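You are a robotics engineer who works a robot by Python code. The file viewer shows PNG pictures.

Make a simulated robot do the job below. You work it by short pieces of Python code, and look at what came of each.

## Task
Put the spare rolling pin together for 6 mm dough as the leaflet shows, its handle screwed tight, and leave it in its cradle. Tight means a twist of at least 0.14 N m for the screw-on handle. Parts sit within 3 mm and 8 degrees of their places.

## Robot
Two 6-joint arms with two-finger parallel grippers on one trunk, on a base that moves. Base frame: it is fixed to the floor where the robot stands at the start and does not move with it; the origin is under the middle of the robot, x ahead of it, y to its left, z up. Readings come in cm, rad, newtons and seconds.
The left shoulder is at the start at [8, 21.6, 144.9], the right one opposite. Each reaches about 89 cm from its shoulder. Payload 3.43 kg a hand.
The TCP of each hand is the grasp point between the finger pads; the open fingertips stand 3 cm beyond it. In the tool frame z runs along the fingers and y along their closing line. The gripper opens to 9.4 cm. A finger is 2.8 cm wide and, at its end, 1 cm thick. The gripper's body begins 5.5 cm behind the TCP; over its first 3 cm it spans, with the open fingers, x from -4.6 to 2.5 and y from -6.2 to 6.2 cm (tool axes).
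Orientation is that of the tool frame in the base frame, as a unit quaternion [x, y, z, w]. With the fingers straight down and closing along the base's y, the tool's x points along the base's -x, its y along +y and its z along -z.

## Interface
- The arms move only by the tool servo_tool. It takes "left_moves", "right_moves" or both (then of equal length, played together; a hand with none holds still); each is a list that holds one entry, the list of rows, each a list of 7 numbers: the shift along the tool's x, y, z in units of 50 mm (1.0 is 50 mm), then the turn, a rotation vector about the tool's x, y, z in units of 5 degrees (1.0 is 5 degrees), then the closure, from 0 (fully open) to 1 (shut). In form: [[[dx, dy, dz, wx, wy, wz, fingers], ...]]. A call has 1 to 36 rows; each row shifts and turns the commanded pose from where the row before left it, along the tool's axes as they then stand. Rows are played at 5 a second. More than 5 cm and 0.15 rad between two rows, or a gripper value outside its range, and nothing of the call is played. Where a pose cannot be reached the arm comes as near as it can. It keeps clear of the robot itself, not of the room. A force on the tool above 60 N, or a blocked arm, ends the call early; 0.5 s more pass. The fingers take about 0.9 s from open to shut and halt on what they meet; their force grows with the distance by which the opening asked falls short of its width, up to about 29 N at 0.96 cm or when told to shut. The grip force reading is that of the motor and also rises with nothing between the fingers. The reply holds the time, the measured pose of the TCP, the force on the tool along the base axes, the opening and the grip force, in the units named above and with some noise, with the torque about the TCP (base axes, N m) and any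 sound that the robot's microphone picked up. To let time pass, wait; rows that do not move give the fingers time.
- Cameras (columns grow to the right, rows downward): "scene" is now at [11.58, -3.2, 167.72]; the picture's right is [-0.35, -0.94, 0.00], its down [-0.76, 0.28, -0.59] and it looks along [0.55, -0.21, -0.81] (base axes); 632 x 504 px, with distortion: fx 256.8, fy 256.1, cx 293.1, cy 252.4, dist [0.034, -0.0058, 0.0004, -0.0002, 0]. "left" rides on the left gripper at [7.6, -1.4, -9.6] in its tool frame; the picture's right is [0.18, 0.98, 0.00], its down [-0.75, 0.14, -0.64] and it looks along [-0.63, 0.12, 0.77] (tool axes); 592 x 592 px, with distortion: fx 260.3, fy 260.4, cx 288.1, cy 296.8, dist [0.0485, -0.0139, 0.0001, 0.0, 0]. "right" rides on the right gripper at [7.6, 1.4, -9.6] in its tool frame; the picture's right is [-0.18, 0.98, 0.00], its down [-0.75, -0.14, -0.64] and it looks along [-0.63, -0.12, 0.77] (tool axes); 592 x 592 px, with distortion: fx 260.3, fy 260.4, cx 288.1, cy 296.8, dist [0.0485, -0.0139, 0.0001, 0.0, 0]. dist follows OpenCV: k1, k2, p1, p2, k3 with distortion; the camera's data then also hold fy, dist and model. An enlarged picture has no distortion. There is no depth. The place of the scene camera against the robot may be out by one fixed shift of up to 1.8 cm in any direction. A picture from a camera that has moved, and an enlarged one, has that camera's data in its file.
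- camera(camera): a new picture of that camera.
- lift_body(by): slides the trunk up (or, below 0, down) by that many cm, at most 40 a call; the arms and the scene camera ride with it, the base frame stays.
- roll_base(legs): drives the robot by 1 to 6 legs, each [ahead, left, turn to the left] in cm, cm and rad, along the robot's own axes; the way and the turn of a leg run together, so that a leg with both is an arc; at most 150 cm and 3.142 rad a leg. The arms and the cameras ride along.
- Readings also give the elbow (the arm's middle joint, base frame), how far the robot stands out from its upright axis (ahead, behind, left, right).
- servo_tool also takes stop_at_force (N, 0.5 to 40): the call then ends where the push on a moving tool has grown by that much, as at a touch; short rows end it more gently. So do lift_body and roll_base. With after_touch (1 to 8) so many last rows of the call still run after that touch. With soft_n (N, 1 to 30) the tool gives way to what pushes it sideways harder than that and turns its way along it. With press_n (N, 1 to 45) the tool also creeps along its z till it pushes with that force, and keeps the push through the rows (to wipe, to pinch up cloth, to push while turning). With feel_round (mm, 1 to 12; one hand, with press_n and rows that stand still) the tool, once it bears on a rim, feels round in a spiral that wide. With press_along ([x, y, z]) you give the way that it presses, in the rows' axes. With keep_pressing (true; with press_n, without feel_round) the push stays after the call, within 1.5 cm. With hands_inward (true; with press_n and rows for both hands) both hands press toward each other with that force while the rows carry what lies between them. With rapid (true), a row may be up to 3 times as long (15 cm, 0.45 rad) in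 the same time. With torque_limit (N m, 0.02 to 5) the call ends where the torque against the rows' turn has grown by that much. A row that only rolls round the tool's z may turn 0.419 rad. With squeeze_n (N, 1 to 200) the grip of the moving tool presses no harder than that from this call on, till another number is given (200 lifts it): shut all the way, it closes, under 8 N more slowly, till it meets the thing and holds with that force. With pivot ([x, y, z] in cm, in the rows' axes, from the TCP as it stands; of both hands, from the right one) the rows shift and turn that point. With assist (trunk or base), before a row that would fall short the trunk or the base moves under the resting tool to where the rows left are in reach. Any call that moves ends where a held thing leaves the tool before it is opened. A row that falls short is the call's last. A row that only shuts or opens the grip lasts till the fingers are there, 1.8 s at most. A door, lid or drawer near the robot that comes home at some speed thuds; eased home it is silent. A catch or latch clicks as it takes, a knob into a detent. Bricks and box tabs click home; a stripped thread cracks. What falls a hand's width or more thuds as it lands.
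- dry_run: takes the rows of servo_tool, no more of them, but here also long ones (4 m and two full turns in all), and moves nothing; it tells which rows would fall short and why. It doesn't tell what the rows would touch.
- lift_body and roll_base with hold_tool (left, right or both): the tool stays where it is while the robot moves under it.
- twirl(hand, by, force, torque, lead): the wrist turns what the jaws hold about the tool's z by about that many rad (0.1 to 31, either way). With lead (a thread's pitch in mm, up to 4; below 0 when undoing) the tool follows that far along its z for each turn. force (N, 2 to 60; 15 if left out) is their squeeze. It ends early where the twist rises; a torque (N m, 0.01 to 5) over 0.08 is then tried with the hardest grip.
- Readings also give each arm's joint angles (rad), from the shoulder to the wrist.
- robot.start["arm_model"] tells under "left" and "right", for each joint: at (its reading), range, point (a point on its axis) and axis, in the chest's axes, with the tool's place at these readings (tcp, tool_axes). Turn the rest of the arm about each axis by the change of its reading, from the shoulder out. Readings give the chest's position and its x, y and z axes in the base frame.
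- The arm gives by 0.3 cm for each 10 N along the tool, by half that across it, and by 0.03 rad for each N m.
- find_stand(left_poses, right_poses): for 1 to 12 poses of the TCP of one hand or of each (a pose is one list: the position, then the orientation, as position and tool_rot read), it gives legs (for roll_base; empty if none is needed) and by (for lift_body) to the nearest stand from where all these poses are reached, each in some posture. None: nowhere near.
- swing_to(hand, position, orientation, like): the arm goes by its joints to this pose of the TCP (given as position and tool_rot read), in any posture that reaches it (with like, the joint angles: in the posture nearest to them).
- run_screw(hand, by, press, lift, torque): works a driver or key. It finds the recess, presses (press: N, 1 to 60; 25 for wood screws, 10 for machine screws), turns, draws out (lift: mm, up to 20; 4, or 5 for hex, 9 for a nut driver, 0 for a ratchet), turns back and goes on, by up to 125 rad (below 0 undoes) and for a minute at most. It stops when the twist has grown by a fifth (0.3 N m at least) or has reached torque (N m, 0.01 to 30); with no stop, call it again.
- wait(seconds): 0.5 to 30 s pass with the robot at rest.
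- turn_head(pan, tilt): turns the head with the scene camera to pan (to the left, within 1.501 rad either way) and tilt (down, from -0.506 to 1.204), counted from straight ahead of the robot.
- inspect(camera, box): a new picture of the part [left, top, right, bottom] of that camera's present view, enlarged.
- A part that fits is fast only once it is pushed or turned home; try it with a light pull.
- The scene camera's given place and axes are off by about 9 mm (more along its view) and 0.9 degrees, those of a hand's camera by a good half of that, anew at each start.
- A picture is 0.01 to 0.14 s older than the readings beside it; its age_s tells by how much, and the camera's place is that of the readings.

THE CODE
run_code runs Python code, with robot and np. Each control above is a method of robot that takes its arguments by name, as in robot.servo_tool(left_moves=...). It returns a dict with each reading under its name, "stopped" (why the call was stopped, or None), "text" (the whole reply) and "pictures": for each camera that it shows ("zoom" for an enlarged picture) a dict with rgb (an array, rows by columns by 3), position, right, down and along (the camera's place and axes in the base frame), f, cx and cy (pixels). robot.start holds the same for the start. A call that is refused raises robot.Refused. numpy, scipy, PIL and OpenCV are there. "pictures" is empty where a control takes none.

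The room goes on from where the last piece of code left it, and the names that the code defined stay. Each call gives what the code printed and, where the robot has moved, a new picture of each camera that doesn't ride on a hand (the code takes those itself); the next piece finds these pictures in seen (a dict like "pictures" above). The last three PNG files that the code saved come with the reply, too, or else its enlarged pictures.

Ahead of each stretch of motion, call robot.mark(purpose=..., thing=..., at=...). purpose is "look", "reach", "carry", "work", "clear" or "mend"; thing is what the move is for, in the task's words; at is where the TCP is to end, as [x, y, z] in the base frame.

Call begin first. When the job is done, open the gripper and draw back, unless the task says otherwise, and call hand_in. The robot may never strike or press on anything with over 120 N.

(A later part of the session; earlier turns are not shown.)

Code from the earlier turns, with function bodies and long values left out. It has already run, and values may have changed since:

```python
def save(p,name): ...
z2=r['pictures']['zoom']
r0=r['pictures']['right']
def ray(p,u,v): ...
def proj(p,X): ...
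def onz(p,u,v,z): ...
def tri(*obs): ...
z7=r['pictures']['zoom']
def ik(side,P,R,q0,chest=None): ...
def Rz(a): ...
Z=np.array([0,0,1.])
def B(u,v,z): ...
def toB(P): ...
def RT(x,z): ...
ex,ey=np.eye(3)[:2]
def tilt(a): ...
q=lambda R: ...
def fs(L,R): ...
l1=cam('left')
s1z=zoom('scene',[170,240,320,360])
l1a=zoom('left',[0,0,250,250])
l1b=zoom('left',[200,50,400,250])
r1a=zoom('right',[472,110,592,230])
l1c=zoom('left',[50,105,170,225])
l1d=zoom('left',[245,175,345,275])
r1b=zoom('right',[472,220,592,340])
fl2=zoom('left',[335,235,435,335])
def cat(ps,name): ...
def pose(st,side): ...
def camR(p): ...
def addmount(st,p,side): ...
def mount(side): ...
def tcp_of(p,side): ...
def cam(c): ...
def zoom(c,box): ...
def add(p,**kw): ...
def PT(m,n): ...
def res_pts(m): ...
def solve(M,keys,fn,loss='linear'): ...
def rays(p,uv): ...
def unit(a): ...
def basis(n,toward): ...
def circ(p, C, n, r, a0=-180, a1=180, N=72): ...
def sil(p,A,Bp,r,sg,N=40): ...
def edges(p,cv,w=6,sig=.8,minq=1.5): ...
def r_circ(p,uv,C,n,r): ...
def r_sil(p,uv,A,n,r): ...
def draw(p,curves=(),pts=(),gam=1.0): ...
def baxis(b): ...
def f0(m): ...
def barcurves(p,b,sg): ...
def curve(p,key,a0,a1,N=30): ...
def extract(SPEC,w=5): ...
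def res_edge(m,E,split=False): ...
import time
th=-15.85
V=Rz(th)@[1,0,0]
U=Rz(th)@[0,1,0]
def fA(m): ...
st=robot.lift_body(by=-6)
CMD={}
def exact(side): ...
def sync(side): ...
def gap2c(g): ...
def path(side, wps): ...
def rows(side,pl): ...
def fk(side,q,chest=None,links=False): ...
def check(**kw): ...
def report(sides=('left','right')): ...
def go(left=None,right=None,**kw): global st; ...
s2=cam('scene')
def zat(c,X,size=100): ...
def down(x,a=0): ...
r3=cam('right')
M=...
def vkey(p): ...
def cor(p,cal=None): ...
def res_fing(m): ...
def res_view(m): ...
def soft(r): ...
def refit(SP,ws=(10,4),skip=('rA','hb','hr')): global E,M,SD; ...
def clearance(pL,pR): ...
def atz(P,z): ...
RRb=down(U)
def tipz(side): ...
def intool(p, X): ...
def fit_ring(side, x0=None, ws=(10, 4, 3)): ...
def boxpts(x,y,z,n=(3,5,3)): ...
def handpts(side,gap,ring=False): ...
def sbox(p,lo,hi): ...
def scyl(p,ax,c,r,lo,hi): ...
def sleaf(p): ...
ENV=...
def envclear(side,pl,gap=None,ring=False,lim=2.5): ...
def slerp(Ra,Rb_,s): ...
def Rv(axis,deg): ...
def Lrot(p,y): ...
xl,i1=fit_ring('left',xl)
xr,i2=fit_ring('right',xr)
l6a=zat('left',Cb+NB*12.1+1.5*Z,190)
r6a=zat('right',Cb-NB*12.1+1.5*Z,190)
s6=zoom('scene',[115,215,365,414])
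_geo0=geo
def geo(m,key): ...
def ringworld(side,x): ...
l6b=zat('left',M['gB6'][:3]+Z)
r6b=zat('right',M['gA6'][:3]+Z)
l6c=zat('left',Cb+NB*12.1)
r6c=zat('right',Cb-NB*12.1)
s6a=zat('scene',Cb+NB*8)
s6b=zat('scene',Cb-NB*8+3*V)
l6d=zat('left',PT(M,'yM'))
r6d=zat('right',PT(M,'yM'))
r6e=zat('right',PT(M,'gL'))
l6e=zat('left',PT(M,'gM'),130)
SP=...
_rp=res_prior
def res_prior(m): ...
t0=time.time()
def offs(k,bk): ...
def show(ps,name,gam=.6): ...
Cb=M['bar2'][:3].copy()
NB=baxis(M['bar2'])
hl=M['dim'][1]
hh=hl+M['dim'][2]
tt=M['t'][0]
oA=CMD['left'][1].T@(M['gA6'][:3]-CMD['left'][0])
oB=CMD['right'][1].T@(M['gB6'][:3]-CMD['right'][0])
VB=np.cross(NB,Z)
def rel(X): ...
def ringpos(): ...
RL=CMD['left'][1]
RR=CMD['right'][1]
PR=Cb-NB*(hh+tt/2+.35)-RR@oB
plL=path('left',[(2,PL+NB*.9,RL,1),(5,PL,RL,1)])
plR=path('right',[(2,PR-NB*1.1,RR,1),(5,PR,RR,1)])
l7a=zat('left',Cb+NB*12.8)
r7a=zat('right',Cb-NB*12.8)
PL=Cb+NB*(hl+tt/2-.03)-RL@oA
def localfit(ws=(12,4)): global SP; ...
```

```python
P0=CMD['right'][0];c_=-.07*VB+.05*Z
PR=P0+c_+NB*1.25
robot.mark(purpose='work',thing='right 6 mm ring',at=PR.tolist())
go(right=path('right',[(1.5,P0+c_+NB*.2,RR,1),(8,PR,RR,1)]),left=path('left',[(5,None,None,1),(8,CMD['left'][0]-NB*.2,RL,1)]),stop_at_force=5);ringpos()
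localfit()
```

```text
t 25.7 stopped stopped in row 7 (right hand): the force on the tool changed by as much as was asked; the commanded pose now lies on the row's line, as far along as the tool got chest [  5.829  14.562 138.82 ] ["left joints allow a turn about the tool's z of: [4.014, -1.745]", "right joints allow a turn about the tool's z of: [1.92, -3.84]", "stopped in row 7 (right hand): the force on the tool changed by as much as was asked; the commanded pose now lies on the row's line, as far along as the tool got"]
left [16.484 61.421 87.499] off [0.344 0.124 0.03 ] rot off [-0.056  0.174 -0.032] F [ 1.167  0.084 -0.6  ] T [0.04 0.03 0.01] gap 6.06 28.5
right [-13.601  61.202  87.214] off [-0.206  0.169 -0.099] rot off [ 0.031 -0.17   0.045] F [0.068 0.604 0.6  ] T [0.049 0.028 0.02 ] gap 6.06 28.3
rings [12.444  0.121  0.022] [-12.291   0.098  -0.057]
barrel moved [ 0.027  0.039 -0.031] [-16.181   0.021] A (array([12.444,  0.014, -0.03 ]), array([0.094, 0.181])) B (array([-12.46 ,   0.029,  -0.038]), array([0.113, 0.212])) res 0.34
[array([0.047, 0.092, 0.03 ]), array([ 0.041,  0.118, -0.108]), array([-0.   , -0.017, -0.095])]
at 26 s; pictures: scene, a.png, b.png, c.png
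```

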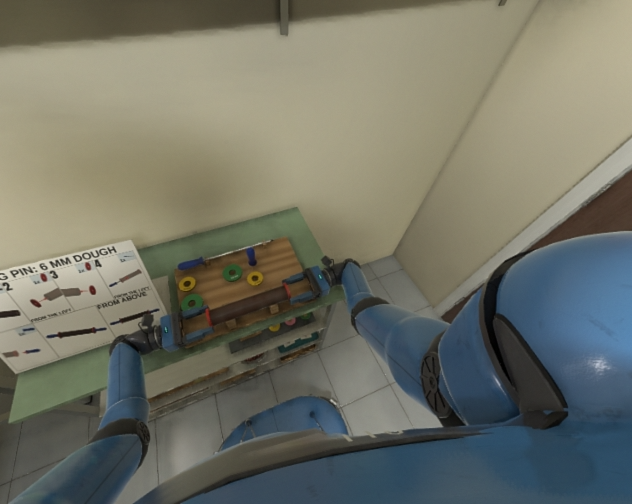

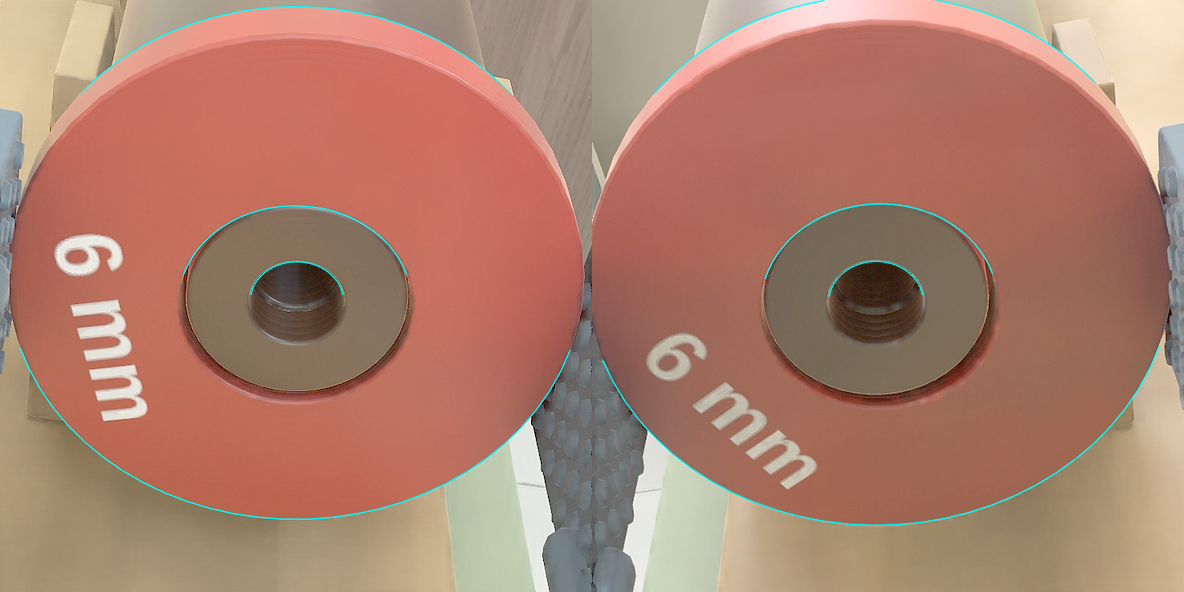

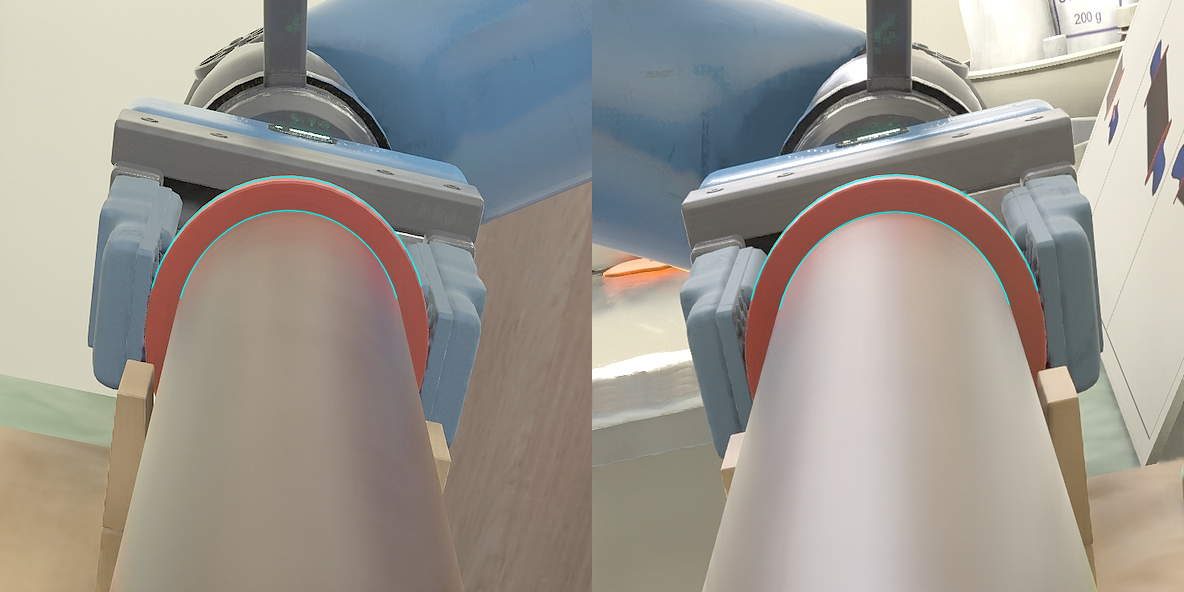

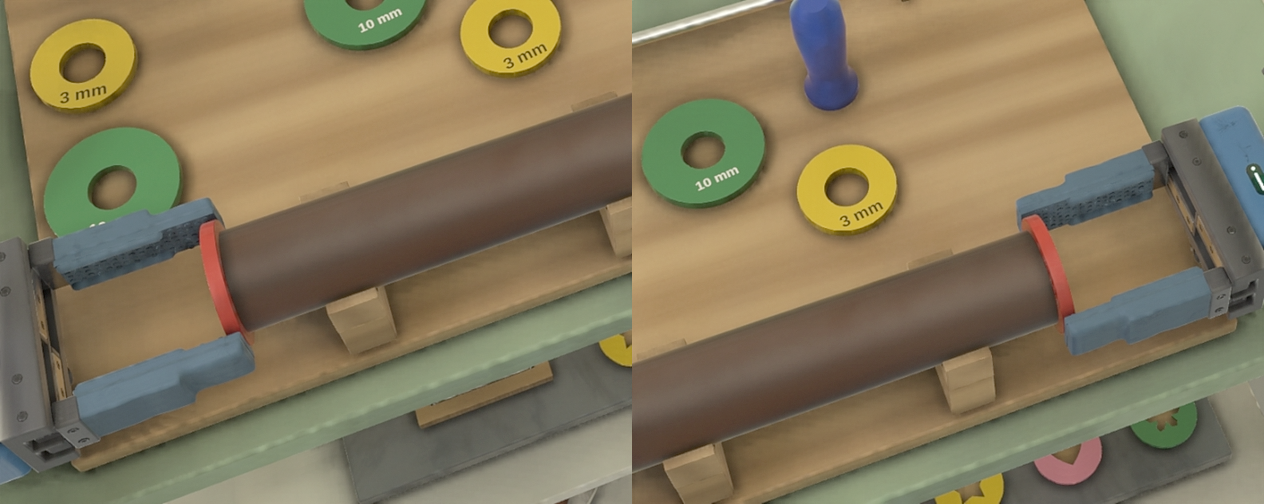

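```python
sync('left');sync('right')
robot.mark(purpose='work',thing='the two 6 mm rings',at=CMD['left'][0].tolist())
go(left=[(*CMD['left'],1.)]*4,press_n=12);ringpos()
localfit()
```

```text
t 26.7 stopped None chest [  5.947  14.611 138.87 ] ["left joints allow a turn about the tool's z of: [4.014, -1.745]"]
left [15.964 61.378 87.379] off [-0.52  -0.043 -0.12 ] rot off [0.074 0.01  0.037] F [ 7.787  0.7   -2.3  ] T [ 0.001 -0.032  0.03 ] gap 6.06 29.2
right [-14.026  61.22   87.14 ] off [-0.425  0.018 -0.074] rot off [-0.084  0.109 -0.214] F [-8.791 -0.207 -1.7  ] T [0.015 0.017 0.   ] gap 6.06 28.9
rings [11.923  0.082 -0.098] [-12.717   0.127  -0.126]
barrel moved [-0.253  0.075 -0.061] [-16.18    0.056] A (array([12.247,  0.019, -0.005]), array([ 0.133, -0.246])) B (array([-12.499,   0.032,  -0.011]), array([0.041, 0.495])) res 0.22
[array([-0.007, -0.02 , -0.038]), array([ 0.041, -0.026, -0.053]), array([0.001, 0.017, 0.019])]
at 27 s; pictures: scene, a.png, b.png, c.png
```

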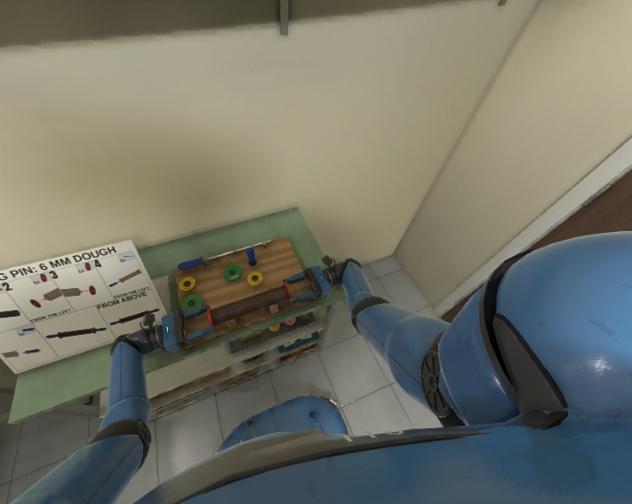

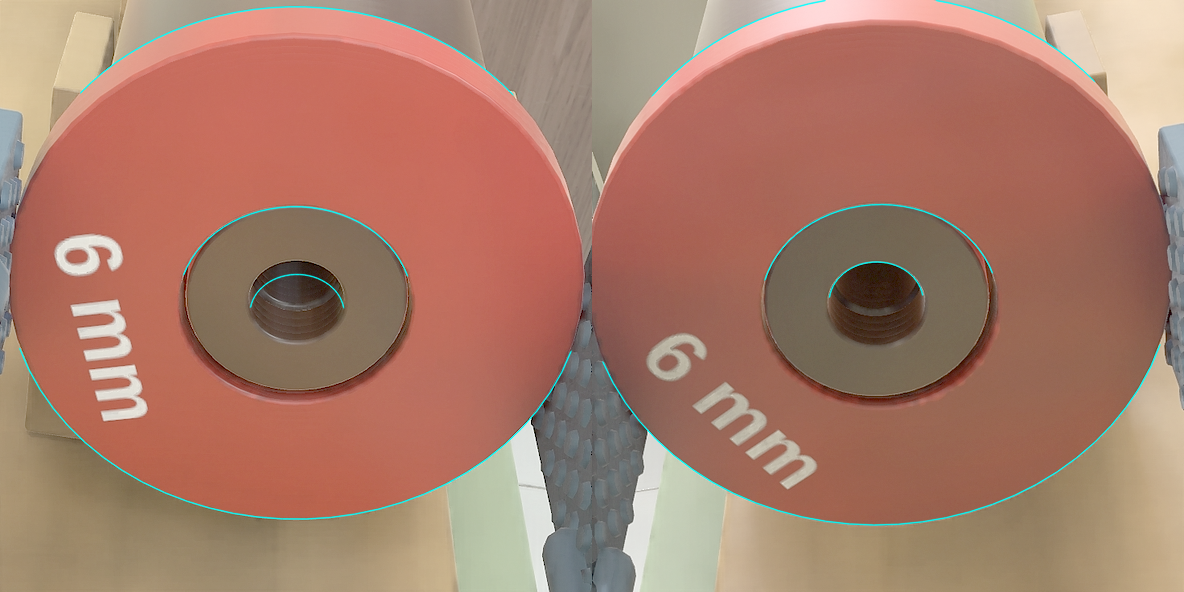

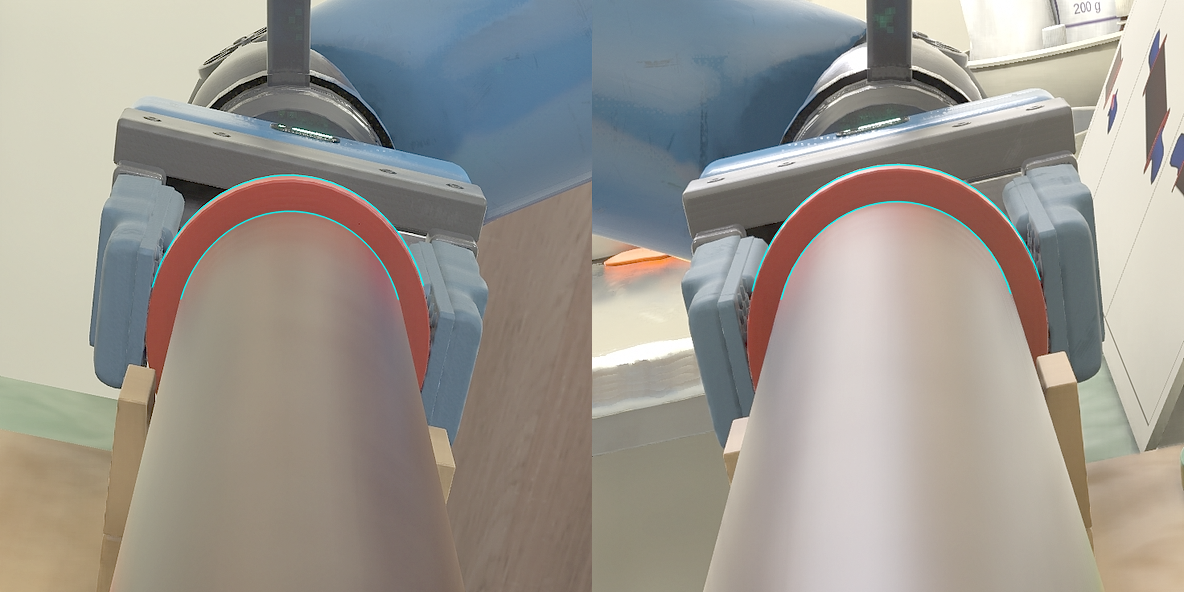

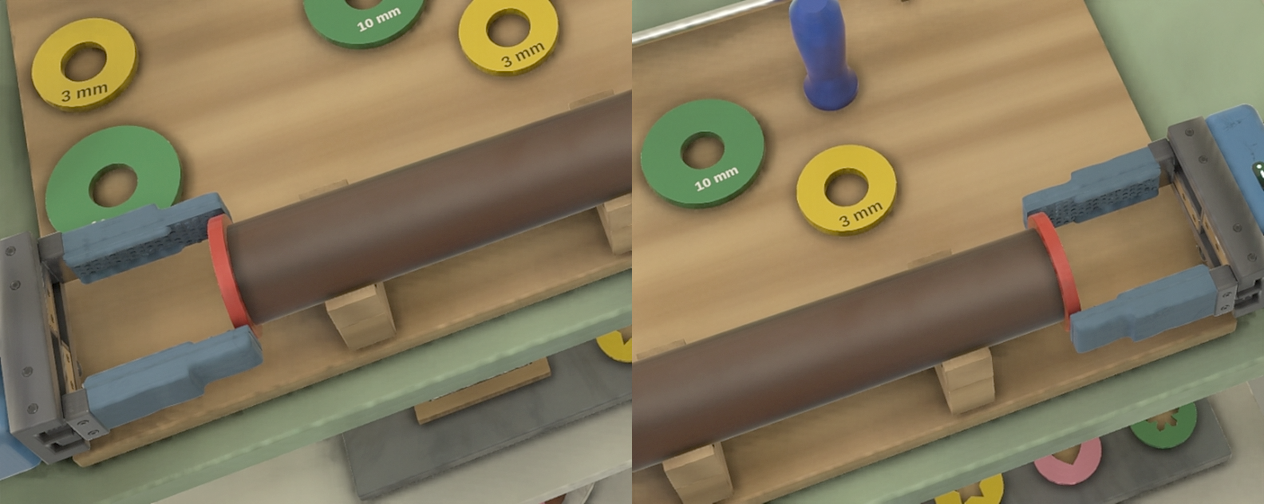

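```python
zb=M['zb'][0]
for n,o in [('tip',[(z7,583,152),(l1c,41,399),(s1z,436,39),(r3,513,291)]),('flange',[(z7,172,176),(l1d,161,282)]),('handle top',[(z7,433,166),(l1c,287,303),(s1z,344,80)])]:
    X,e=tri(*[(cor(p),u,v) for p,u,v in o]);print(n,toB(X),e)
M,_,s=solve(M,['hb','hr'],lambda m:np.r_[r_circ(cor(l1c),np.array([(447,134.),(490,150),(520,185),(535,228),(527,256)]),np.r_[m['hb'],zb],Z,m['hr'][0]),r_circ(cor(r1b),np.array([(513,172.),(522,145),(550,115),(589,92)]),np.r_[m['hb'],zb],Z,m['hr'][0])]);print('handle base',toB(np.r_[M['hb'],zb]),M['hr'],s.fun)
print('leaf',[toB(tri((cor(z2),*a),(cor(l1),*b))[0]) for a,b in [((591,380),(427,73)),((537,73),(453,348)),((614,230),(359,232))]])
print('table corner',toB(tri((cor(r0),246,103),(cor(s6),584,207))[0]))
def prof(p,uv,A0,n):
    o,d=rays(cor(p),uv);out=[]
    for di in d:
        t=np.linalg.lstsq(np.stack([n,-di],1),o-A0,rcond=None)[0];c=unit(np.cross(di,n));out.append((t[0],(o-A0)@c))
    return np.array(out)
A0=B(12.4,85.75,84.1)
print(prof(l1d,[(171,213),(190,216),(227,244),(290,252),(428,263),(503,281),(530,315),(20,241),(150,262)],A0,U).T)
print(prof(l1d,[(152,351),(172,354),(213,342),(280,355),(400,388),(480,396),(521,368),(20,277),(150,298)],A0,U).T)
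P,R=tcp_of(fl2,'left');pc=cor(fl2,{'left':M['left']})
for uv in [(271,292),(300,270),(177,472),(190,452)]:
    o,d=rays(pc,uv);o=R.T@(o-P);d=R.T@d[0];print('rail',o+d*(4.5-o[1])/d[1])
Lp=[((18.5,85.8,84.8),RT(-ey,-Z)),((18.5,85.8,93),RT(-ey,-Z)),((22,66,93),RT(-ey,tilt(20))),((49,61.3,92),RT(-ey,tilt(20))),((20,61.3,88),RT(-ey,tilt(20)))]
Rp=[((-4.3,80.2,87.7),RT(ey,-Z)),((-4.3,80.2,95),RT(ey,-Z)),((-21,61.3,87.4),RT(Z,ey)),((-17.5,61.3,87.4),RT(Z,ey))]
for u0,v0,dz in [(0,20,-6),(-2,21,-6),(-4,21,-6),(-6,21,-6),(-4,22,-6),(-6,22,-6),(-4,19,-10),(-4,17,-14)]:
    m=[]
    for side,PP in (('left',Lp),('right',Rp)):
        for (u,v,z),R in PP:
            q0=np.array([0,.6,0,1.0,0,-1.6,1.5])
            if abs(R[2,2])<.5: q0[4]=1.4
            q_,e=ik(side,B(u,v,z),Rz(th)@R,q0,chest=B(u0,v0,144.85+dz));m.append('%.2f/%.2f%s'%(q_[3],q_[5],'' if e<.01 else ' X%.1f'%e))
    print(u0,v0,dz,m)
print('base front',[toB(onz(cor(s2),*uv,z)) for uv in [(305,393),(325,398)] for z in (10,30)])
```

```text
tip [-14.498  85.695  84.155] [0.027 0.129 0.181 0.161]
flange [12.3   85.813 84.096] [0.032 0.032]
handle top [-4.433 80.08  90.146] [0.042 0.06  0.072]
handle base [-4.367 80.077 81.609] [1.631] [-1.173  0.167 -0.656  1.409 -0.47  -1.014  0.926  1.538  0.361]
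leaf [array([26.704, 67.578, 80.516]), array([ 26.099,  82.701, 106.549]), array([26.094, 86.622, 80.391])]
table corner [-31.246  55.575  80.014]
[[-0.06   0.388  1.342  2.844  6.148  8.025  8.847 -3.451 -0.391]
 [-1.532 -1.537 -1.055 -1.114 -1.391 -1.272 -0.601 -0.351 -0.365]]
[[-0.059  0.423  1.353  2.994  6.016  8.005  8.885 -3.356 -0.276]
 [ 1.652  1.647  1.219  1.269  1.589  1.475  0.662  0.454  0.447]]
rail [1.069 4.5   0.32 ]
rail [1.502 4.5   0.071]
rail [-1.143  4.5    0.313]
rail [-0.835  4.5    0.272]
0 20 -6 ['0.66/-1.40', '1.02/-1.70', '2.09/-1.65', '1.85/-1.70', '2.08/-1.48', '1.00/-1.60', '1.22/-1.82', '0.92/-2.01 X1.0', '0.97/-1.98']
-2 21 -6 ['0.77/-1.45', '1.09/-1.73', '2.12/-1.65', '1.83/-1.70', '2.10/-1.47', '1.02/-1.61', '1.24/-1.83', '1.00/-2.01 X0.4', '1.05/-1.95']
-4 21 -6 ['0.77/-1.45', '1.09/-1.73', '2.11/-1.65', '1.77/-1.70', '2.10/-1.47', '0.97/-1.59', '1.19/-1.81', '1.02/-1.98', '1.08/-1.90']
-6 21 -6 ['0.77/-1.44', '1.09/-1.73', '2.10/-1.66', '1.72/-1.69', '2.09/-1.48', '0.91/-1.56', '1.15/-1.79', '1.06/-1.94', '1.11/-1.85']
-4 22 -6 ['0.86/-1.49', '1.15/-1.76', '2.14/-1.65', '1.79/-1.71', '2.12/-1.47', '1.03/-1.61', '1.25/-1.83', '1.06/-2.00', '1.12/-1.91']
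-6 22 -6 ['0.85/-1.48', '1.15/-1.76', '2.13/-1.66', '1.74/-1.71', '2.12/-1.47', '0.98/-1.59', '1.20/-1.82', '1.09/-1.95', '1.14/-1.86']
-4 19 -10 ['0.79/-1.52', '1.07/-1.79', '2.14/-1.78', '1.82/-1.80', '2.16/-1.61', '0.98/-1.66', '1.17/-1.87', '1.17/-1.98', '1.22/-1.90']
-4 17 -14 ['0.78/-1.59', '1.02/-1.83', '2.16/-1.91', '1.84/-1.89', '2.20/-1.75', '0.97/-1.72', '1.13/-1.92', '1.28/-1.98', '1.33/-1.89']
base front [array([-12.067,  39.65 ,  10.   ]), array([-10.313,  37.829,  30.   ]), array([-20.813,  33.825,  10.   ]), array([-17.915,  32.766,  30.   ])]
at 27 s; pictures: none, as the robot has not moved
```

```python
sync('left');sync('right')
robot.mark(purpose='clear',thing='the two 6 mm rings',at=(CMD['left'][0]+NB*3).tolist())
g=gap2c(7.4)
PL=CMD['left'][0]+NB*.28;RL=CMD['left'][1];PR=CMD['right'][0]-NB*.2;RR=CMD['right'][1]
plL=path('left',[(2,PL,RL,1)])+[(PL,RL,g)]+[(PL+NB*d,RL,g) for d in (.4,1.5,2.5)]
plR=path('right',[(2,PR,RR,1)])+[(PR,RR,g)]+[(PR-NB*d,RR,g) for d in (.3,1.1,1.8)]
check(left=plL,right=plR);go(left=plL,right=plR)
l8=zat('left',Cb+NB*12.3,110);r8=zat('right',Cb-NB*12.9,120);s8=zat('scene',Cb+2*V,130)
cat([draw(l8,gam=.6),draw(r8,gam=.6)],'a.png');save(s8,'b.png')
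```

```text
left qmin [ 0.246  0.254  0.     0.825  1.428 -1.832  1.088] qmax [ 0.309  0.281  0.     0.866  1.461 -1.777  1.109] err 0.00 step 1.10 cm 0.000 rad
right qmin [ 0.441  0.432  0.     0.456  1.268 -1.961  0.89 ] qmax [ 0.48   0.493  0.     0.567  1.312 -1.944  0.95 ] err 0.00 step 0.80 cm 0.000 rad
every row is in reach
t 28.4 stopped None chest [  5.951  14.589 138.87 ] ["left joints allow a turn about the tool's z of: [4.014, -1.92]", "right joints allow a turn about the tool's z of: [2.094, -3.84]"]
left [18.55  61.317 87.335] off [-0.194 -0.072 -0.043] rot off [-0.189 -0.119  0.05 ] F [-0.122 -0.797 -0.3  ] T [-0.004  0.022  0.02 ] gap 7.35 0.0
right [-15.815  61.063  87.238] off [ 0.211 -0.149  0.096] rot off [-0.1   -0.118  0.048] F [ 0.042 -0.22  -0.4  ] T [-0.025 -0.014  0.01 ] gap 7.44 0.1
at 28 s; pictures: scene, a.png, b.png
```

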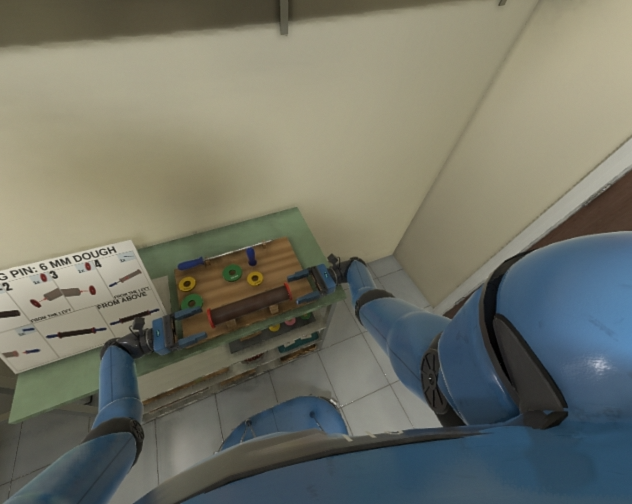

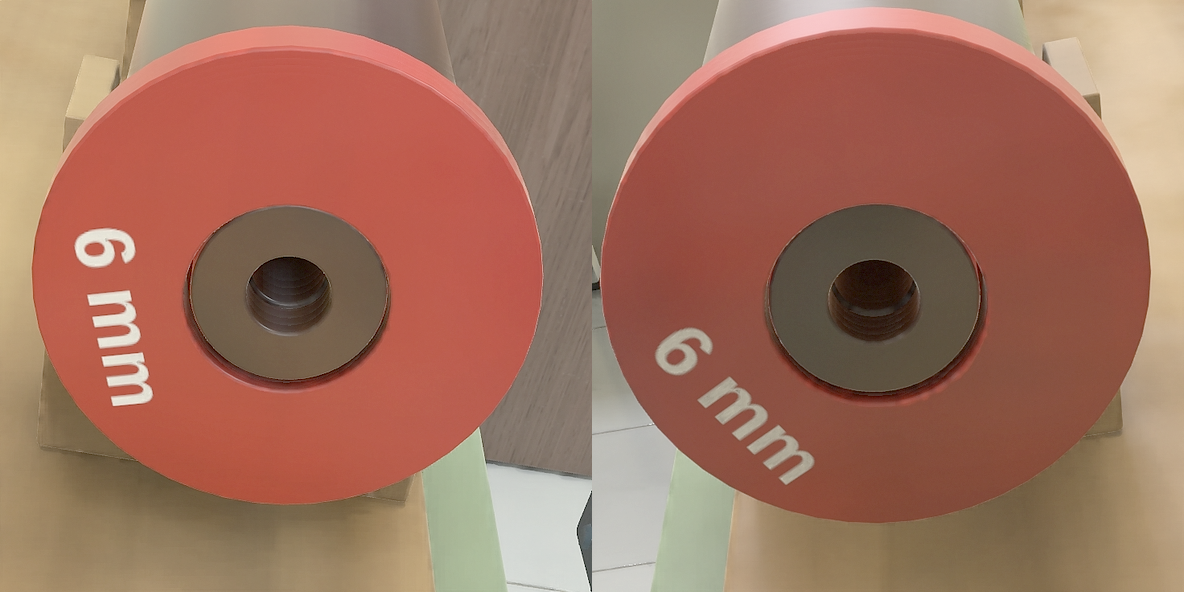

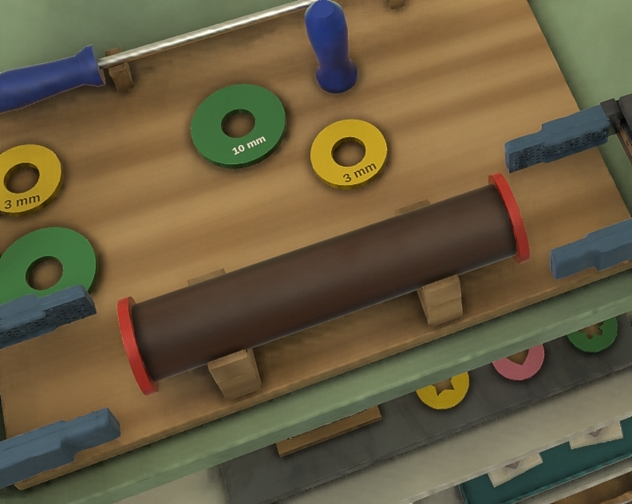

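```python
M['bar3']=M['bar2']+np.r_[-NB*.35,0,0];M['gA']=M['bar3']+np.r_[NB*12.42-.05*Z,0,0];M['gB']=M['bar3']+np.r_[-NB*12.42-.05*Z,0,0]
l8b=zat('left',M['gB'][:3]+Z);r8b=zat('right',M['gA'][:3]+Z)
SP=[]
for pa,pb,me,ot,sg in ((l8,l8b,'gA','gB',1),(r8,r8b,'gB','gA',-1)):
    SP+=[(pa,('Ro',me,sg),100,260),(pa,('Ro',me,-sg),-45,45),(pa,('bore','bar3',sg),-80,80),(pb,('Ro',ot,sg),-70,70),(pb,('face','bar3',-sg),-70,70)]
SP+=[(s8,('ro','yM'),100,260),(s8,('ro','gM'),100,260),(s8,('sil','bar3',1),-4,4),(s8,('sil','bar3',1),9,11),(s8,('sil','bar3',1),-11,-9),(s8,('Ro','gA',1),-50,50),(s8,('Ro','gB',-1),-50,50)]
def subfit(SP,keys,prior=lambda m:[],ws=(12,4)):
    vk=list({vkey(p) for p,*_ in SP})
    for k in vk: M.setdefault(k,np.zeros(6))
    for w in ws:
        E2=extract(SP,w)
        m,sd,s=solve(M,keys+vk,lambda m:np.r_[res_view({k:m[k] for k in vk}),soft(res_edge(m,E2))*.6,prior(m)]);M.update(m)
    print('res %.2f'%np.median(np.abs(res_edge(M,E2))),[(k[2],M[k][:3]) for k in vk]);return sd,E2
subfit(SP,['gA','gB','bar3'],lambda m:np.r_[(m['gA'][3:]-m['bar3'][3:])/1,(m['gB'][3:]-m['bar3'][3:])/1,m['bar3'][4]/.05])
print(M['bar3'],toB(M['bar3'][:3]),offs('gA','bar3'),offs('gB','bar3'))
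Cb=M['bar3'][:3].copy()
ENV['rA']=lambda p:scyl(p,0,(61.3,87.35),3.1,13.1,13.8);ENV['rB']=lambda p:scyl(p,0,(61.2,87.35),3.1,-11.8,-11.1)
ENV['axle']=lambda p:np.minimum(scyl(p,0,(85.75,84.1),.4,-14.5,12.3),scyl(p,0,(85.8,84.1),1.6,12.3,21.2))
sync('left');sync('right');RL=CMD['left'][1];RR=CMD['right'][1]
RLx=down(-U);HB=np.r_[M['hb'],zb];gh=gap2c(4.8)
plL=path('left',[(3,B(19,61.5,88.4),slerp(RL,RLx,.14),None),(9,B(18.6,65,91.5),slerp(RL,RLx,.64),gap2c(6)),(14,B(18.2,74.5,92),slerp(RL,RLx,.98),gh),(19,B(18.2,82.5,91.5),RLx,gh)])
plR=path('right',[(3,B(-16.2,61.8,88.5),slerp(RR,RRb,.14),None),(9,B(-14.5,68,93),slerp(RR,RRb,.6),gap2c(6)),(14,B(-9,76,95),slerp(RR,RRb,.9),gh),(19,atz(HB,94.7),RRb,gh)])
envclear('left',plL);envclear('right',plR);print(clearance(plL,plR));check(left=plL,right=plR)
```

```text
res 0.31 [('s', array([ 0.018, -0.002, -0.074])), ('l', array([ 0.038,  0.06 , -0.045])), ('r', array([ 0.142,  0.059, -0.084]))]
[ 59.183 -15.781  87.333 -16.162   0.   ] [ 0.983 61.243 87.333] (array([12.43 ,  0.006, -0.061]), array([ 0.24 , -0.038])) (array([-12.442,   0.022,  -0.05 ]), array([0.263, 0.277]))
left {('fing', 'rA'): (1.8, 6), ('body', 'board'): (2.0, 1), ('body', 'leaf'): (2.4, 1), ('fing', 'barrel'): (2.2, 6), ('fing', 'hub'): (2.0, 8)}
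right {('fing', 'barrel'): (1.5, 7), ('fing', 'rB'): (0.4, 7), ('body', 'board'): (1.9, 1), ('fing', 'hub'): (1.7, 6), ('fing', 'handle'): (1.7, 18)}
[30.604 30.988 31.189 31.114 30.901 30.582 30.186 29.739 26.536 22.8   18.618 14.596 11.235  8.903  7.132  5.425  4.024  3.093  2.684]
left qmin [-0.153  0.142  0.     0.737 -0.    -1.845  1.13 ] qmax [ 0.308  0.808  0.     1.643  1.402 -1.545  1.743] err 0.00 step 2.21 cm 0.144 rad
right qmin [-0.206  0.278  0.     0.643  0.    -1.964  0.989] qmax [ 0.478  0.73   0.     1.483  1.27  -1.713  1.765] err 0.00 step 2.26 cm 0.132 rad
every row is in reach
at 28 s; pictures: scene, 326_zoom.png, 328_zoom.png
```

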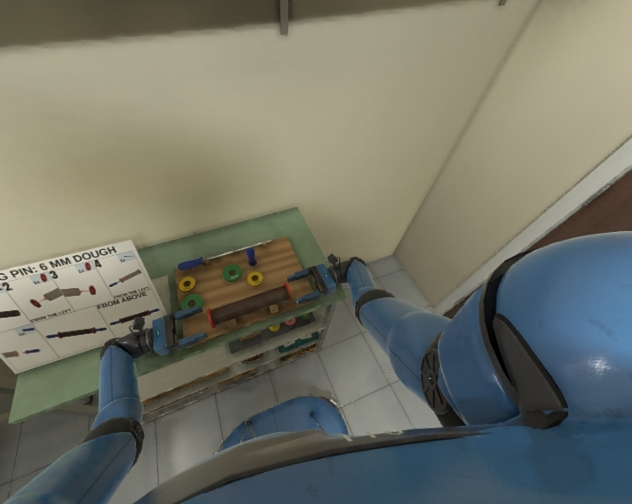

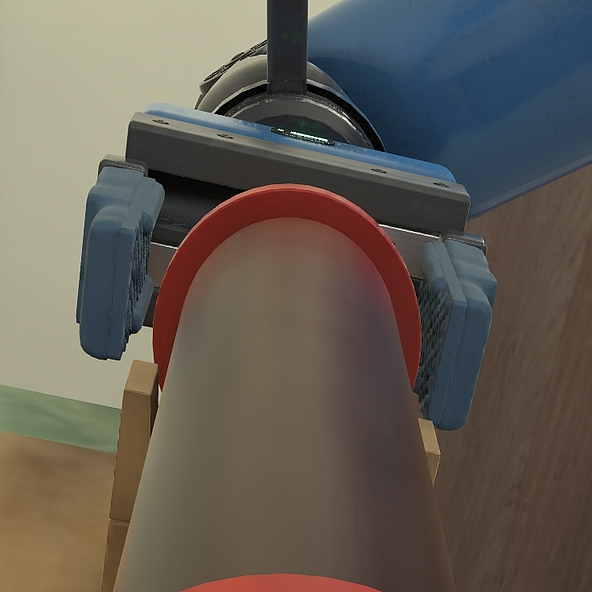

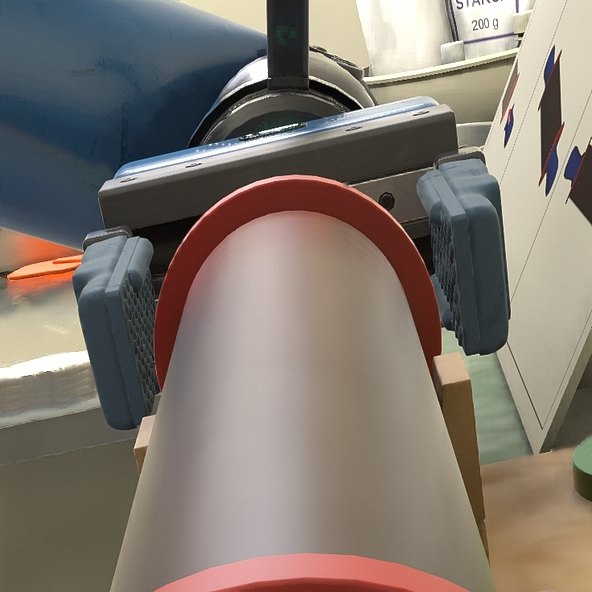

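```python
RRg=Rz(20)@RRb
plR=path('right',[(3,B(-16.4,61.8,88.5),slerp(RR,RRg,.14),None),(9,B(-16,68,93),slerp(RR,RRg,.6),gap2c(6)),(14,B(-9.5,76,95),slerp(RR,RRg,.9),gh),(19,atz(HB,94.7),RRg,gh)])
envclear('right',plR);print(clearance(plL,plR).min());check(left=plL,right=plR)
robot.mark(purpose='reach',thing='axle with its fixed handle, and the screw-on handle',at=B(18.6,85.8,84.8).tolist())
go(left=plL,right=plR)
x,y,h=st['robot x, y, heading'];d=Rz(-np.degrees(h))@(B(-5.5,21,0)-[x,y,0]);print(d)
st=robot.roll_base(legs=[[float(d[0]),float(d[1]),0.]],hold_tool='both');report()
l9=cam('left');r9=cam('right');cat([l9,r9],'a.png')
```

```text
right {('fing', 'barrel'): (2.4, 1), ('fing', 'rB'): (1.3, 1), ('body', 'board'): (1.9, 1), ('fing', 'hub'): (2.4, 6), ('fing', 'handle'): (1.7, 18)}
3.809683368630843
left qmin [-0.153  0.142  0.     0.737 -0.    -1.845  1.13 ] qmax [ 0.308  0.808  0.     1.643  1.402 -1.545  1.743] err 0.00 step 2.21 cm 0.144 rad
right qmin [-0.206  0.323  0.     0.626  0.    -1.969  0.971] qmax [ 0.477  0.73   0.     1.413  1.263 -1.713  1.415] err 0.00 step 2.47 cm 0.134 rad
every row is in reach
t 32.8 stopped None chest [  5.943  14.561 138.87 ] ["left joints allow a turn about the tool's z of: [4.712, -1.222]", "right joints allow a turn about the tool's z of: [1.571, -4.363]"]
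left [18.232 82.606 91.549] off [0.032 0.106 0.049] rot off [ 0.138 -0.344 -0.179] F [-0.069  0.124  0.3  ] T [ 0.026 -0.018 -0.02 ] gap 4.86 0.1
right [-4.228 80.089 94.77 ] off [0.139 0.012 0.07 ] rot off [-0.084  0.398 -0.188] F [ 0.495 -0.452  0.7  ] T [-0.037 -0.021  0.03 ] gap 4.88 0.0
[  6.548 -11.498   0.   ]
t 36.1 stopped None chest [ -5.367  20.859 138.76 ] []
left [18.45  82.641 91.572] off [0.25  0.141 0.072] rot off [ 0.061 -0.383 -0.194] F [0.068 0.604 0.1  ] T [ 0.038 -0.011  0.02 ] gap 4.86 0.1
right [-3.912 79.984 94.737] off [ 0.454 -0.093  0.037] rot off [ 0.103 -0.128 -0.116] F [-1.031  0.397 -0.7  ] T [-0.004  0.022  0.   ] gap 4.88 0.0
at 36 s; pictures: scene, a.png
```

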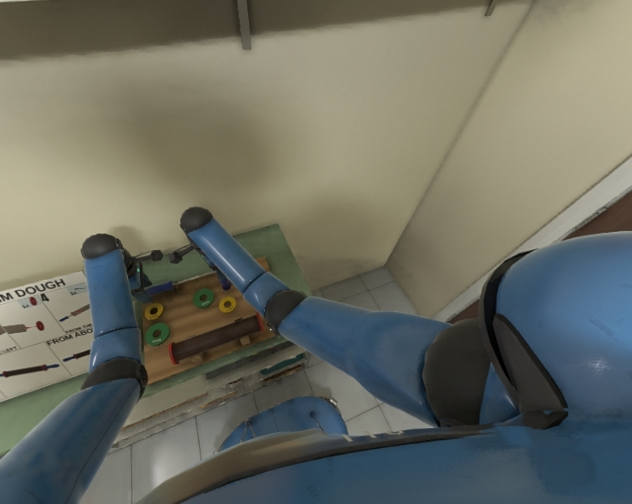

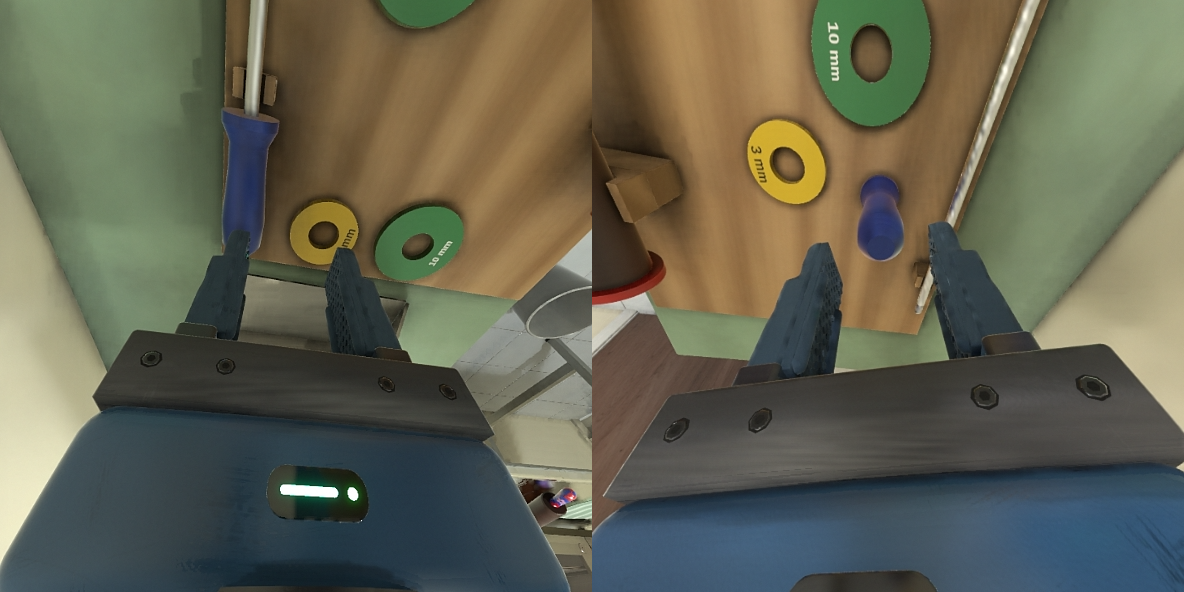

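```python
_geo1=geo
def geo(m,key):
    k=key[0]
    if k=='sil' and key[1].startswith('ax'): b=m[key[1]];return b[:3],baxis(b),m['rod'][0]
    if k=='fl': b=m[key[1]];return b[:3],baxis(b),1.6
    if k=='htop': return np.r_[m['hb'],m['zb'][0]+m['hd'][0]],Z,m['hd'][1]
    if k=='hbase': return np.r_[m['hb'],m['zb'][0]],Z,1.6
    return _geo1(m,key)
M['ax']=np.r_[B(12.32,85.8,84.1),-16.1,0];M['rod']=np.array([.4]);M['hd']=np.array([8.55,.7])
l9a=zat('left',B(12.3,85.8,84.1),150);l9b=zat('left',PT(M,'yL'));l9c=zat('left',PT(M,'gL'),110)
r9a=zat('right',HB+4*Z);r9b=zat('right',PT(M,'yM'),110);r9c=zat('right',B(0,85.8,84.1),200);r9d=zat('right',B(-13,85.7,84.1))
s9=zat('scene',B(6,80,83),110)
SP=[(l9a,('sil','ax',sg),-3.5,-2) for sg in (1,-1)]+[(l9a,('fl','ax'),-70,70)]+[(r9c,('sil','ax',sg),-14,-8) for sg in (1,-1)]+[(l1c,('sil','ax',sg),-25,-15) for sg in (1,-1)]+[(r1b,('sil','ax',sg),-20,-14) for sg in (1,-1)]
SP+=[(r9a,('hbase',),-60,60),(l1c,('hbase',),-60,60),(l1c,('htop',),-180,180),(r1b,('hbase',),-50,20)]
for p,n in ((l9b,'yL'),(l9c,'gL'),(r9b,'yM'),(l1a,'yM'),(l1a,'gM'),(l1b,'yL'),(r1a,'rR'),(s9,'gM'),(s9,'yM')): SP+=[(p,('ri',n),-70,70),(p,('rob',n),-70,70) if p is l9b else (p,('ro',n),100,260)]
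subfit(SP,['ax','rod','hb','hd'],lambda m:[m['ax'][4]/.1,(m['rod'][0]-.4)/.02],ws=(9,4))
print(toB(M['ax'][:3]),M['ax'][3:],M['rod'],toB(np.r_[M['hb'],0]),M['hd'])
SP+=[(r9a,('htop',),-180,180)]
show([l9a,r9a],'a.png');show([r9c,r9d],'b.png')
HB=np.r_[M['hb'],zb]
print(toB(intool(l9a,M['ax'][:3])[1]),toB(intool(r9a,HB+6*Z)[1]))
```

```text
res 0.27 [('l', array([ 0.142,  0.043, -0.102])), ('l', array([-0.056, -0.031, -0.035])), ('s', array([0.01 , 0.001, 0.009])), ('r', array([ 0.056,  0.148, -0.105])), ('r', array([0.035, 0.046, 0.029]))]
[12.277 85.801 84.13 ] [-16.096  -0.042] [0.388] [-4.425 80.08   0.   ] [8.659 0.805]
[12.336 85.956 84.026] [-4.388 80.007 87.431]
at 36 s; pictures: a.png, b.png
```

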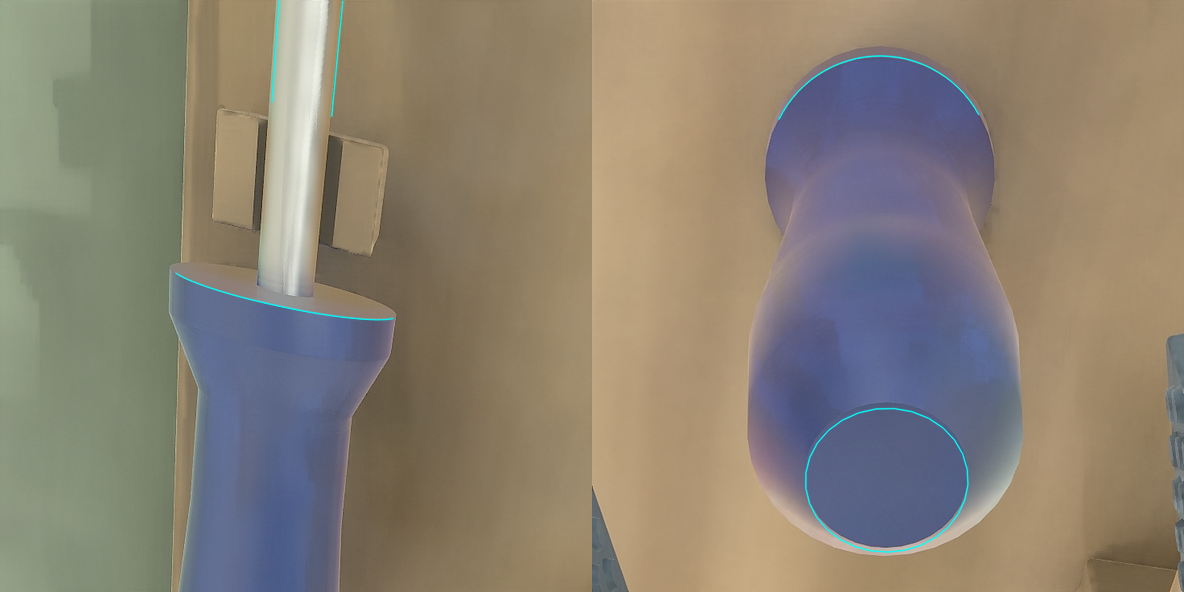

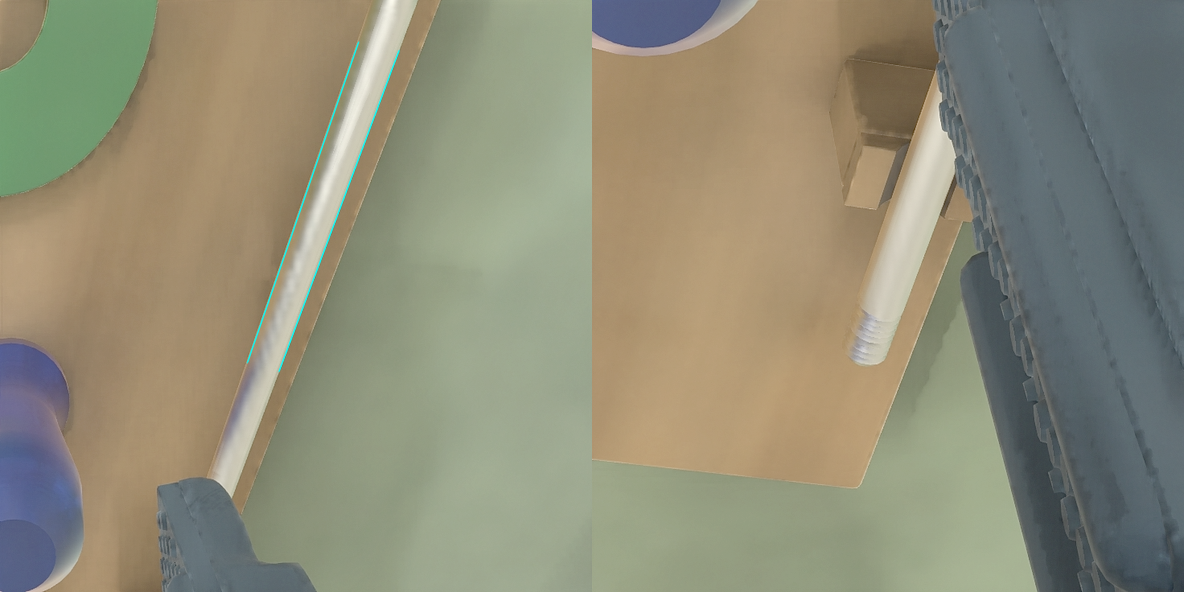

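```python
sync('left');sync('right')
NA=Rz(-16.05)@[0,1,0];RLx=down(-NA);PX=B(18.55,85.95,84.72);PH=B(-4.33,80.02,87.9);g=gap2c(4.2)
plL=path('left',[(4,atz(PX,89.6)-.15*V,RLx,g),(10,PX,RLx,g)]);plR=path('right',[(2,atz(PH,93.6),RRg,gh),(10,PH,RRg,gh)])
envclear('left',plL);envclear('right',plR);print(clearance(plL,plR).min());check(left=plL,right=plR)
go(left=plL,right=plR)
P,R=exact('left');l10=zat('left',P+R@[2.5,0,.6],260);P2,R2=exact('right');r10=zat('right',P2+R2@[0,0,1.5],190)
def axline(p,P,R,a,b): return proj(cor(p,{p['cam']:M[p['cam']]}),[P+R@np.array(a),P+R@np.array(b)])
cat([draw(l10,[axline(l10,P,R,(9,0,.6),(-3,0,.6)),axline(l10,P,R,(0,-2,.6),(0,2,.6))],gam=.7),draw(r10,[axline(r10,P2,R2,(0,0,-2.3),(0,0,6.3))],gam=.7)],'a.png')
```

```text
left {('fing', 'axle'): (0.4, 10), ('fing', 'board'): (0.2, 10), ('fing', 'rings'): (0.7, 9), ('fing', 'table'): (1.3, 10)}
right {('fing', 'handle'): (0.6, 3), ('fing', 'axle'): (1.8, 10)}
4.244387230139404
left qmin [ 0.055  0.558  0.     0.741 -0.    -1.744  1.523] qmax [ 0.057  0.692  0.     1.184  0.005 -1.433  1.524] err 0.00 step 1.17 cm 0.002 rad
right qmin [-0.431  0.627  0.     0.948 -0.    -1.781  1.637] qmax [-0.427  0.635  0.     1.144  0.001 -1.581  1.642] err 0.00 step 0.91 cm 0.002 rad
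every row is in reach
t 38.5 stopped None chest [ -5.403  20.879 138.76 ] ["left joints allow a turn about the tool's z of: [4.538, -1.396]", "right joints allow a turn about the tool's z of: [1.222, -4.538]"]
left [18.515 85.839 84.741] off [-0.035 -0.111  0.021] rot off [0.081 0.282 0.024] F [ 0.261 -0.178 -0.1  ] T [-0.005 -0.019  0.01 ] gap 4.24 0.2
right [-4.413 80.041 87.927] off [-0.083  0.021  0.027] rot off [ 0.066  0.022 -0.154] F [ 0.534  0.784 -0.3  ] T [ 0.023 -0.027 -0.01 ] gap 4.88 0.0
at 39 s; pictures: scene, a.png
```

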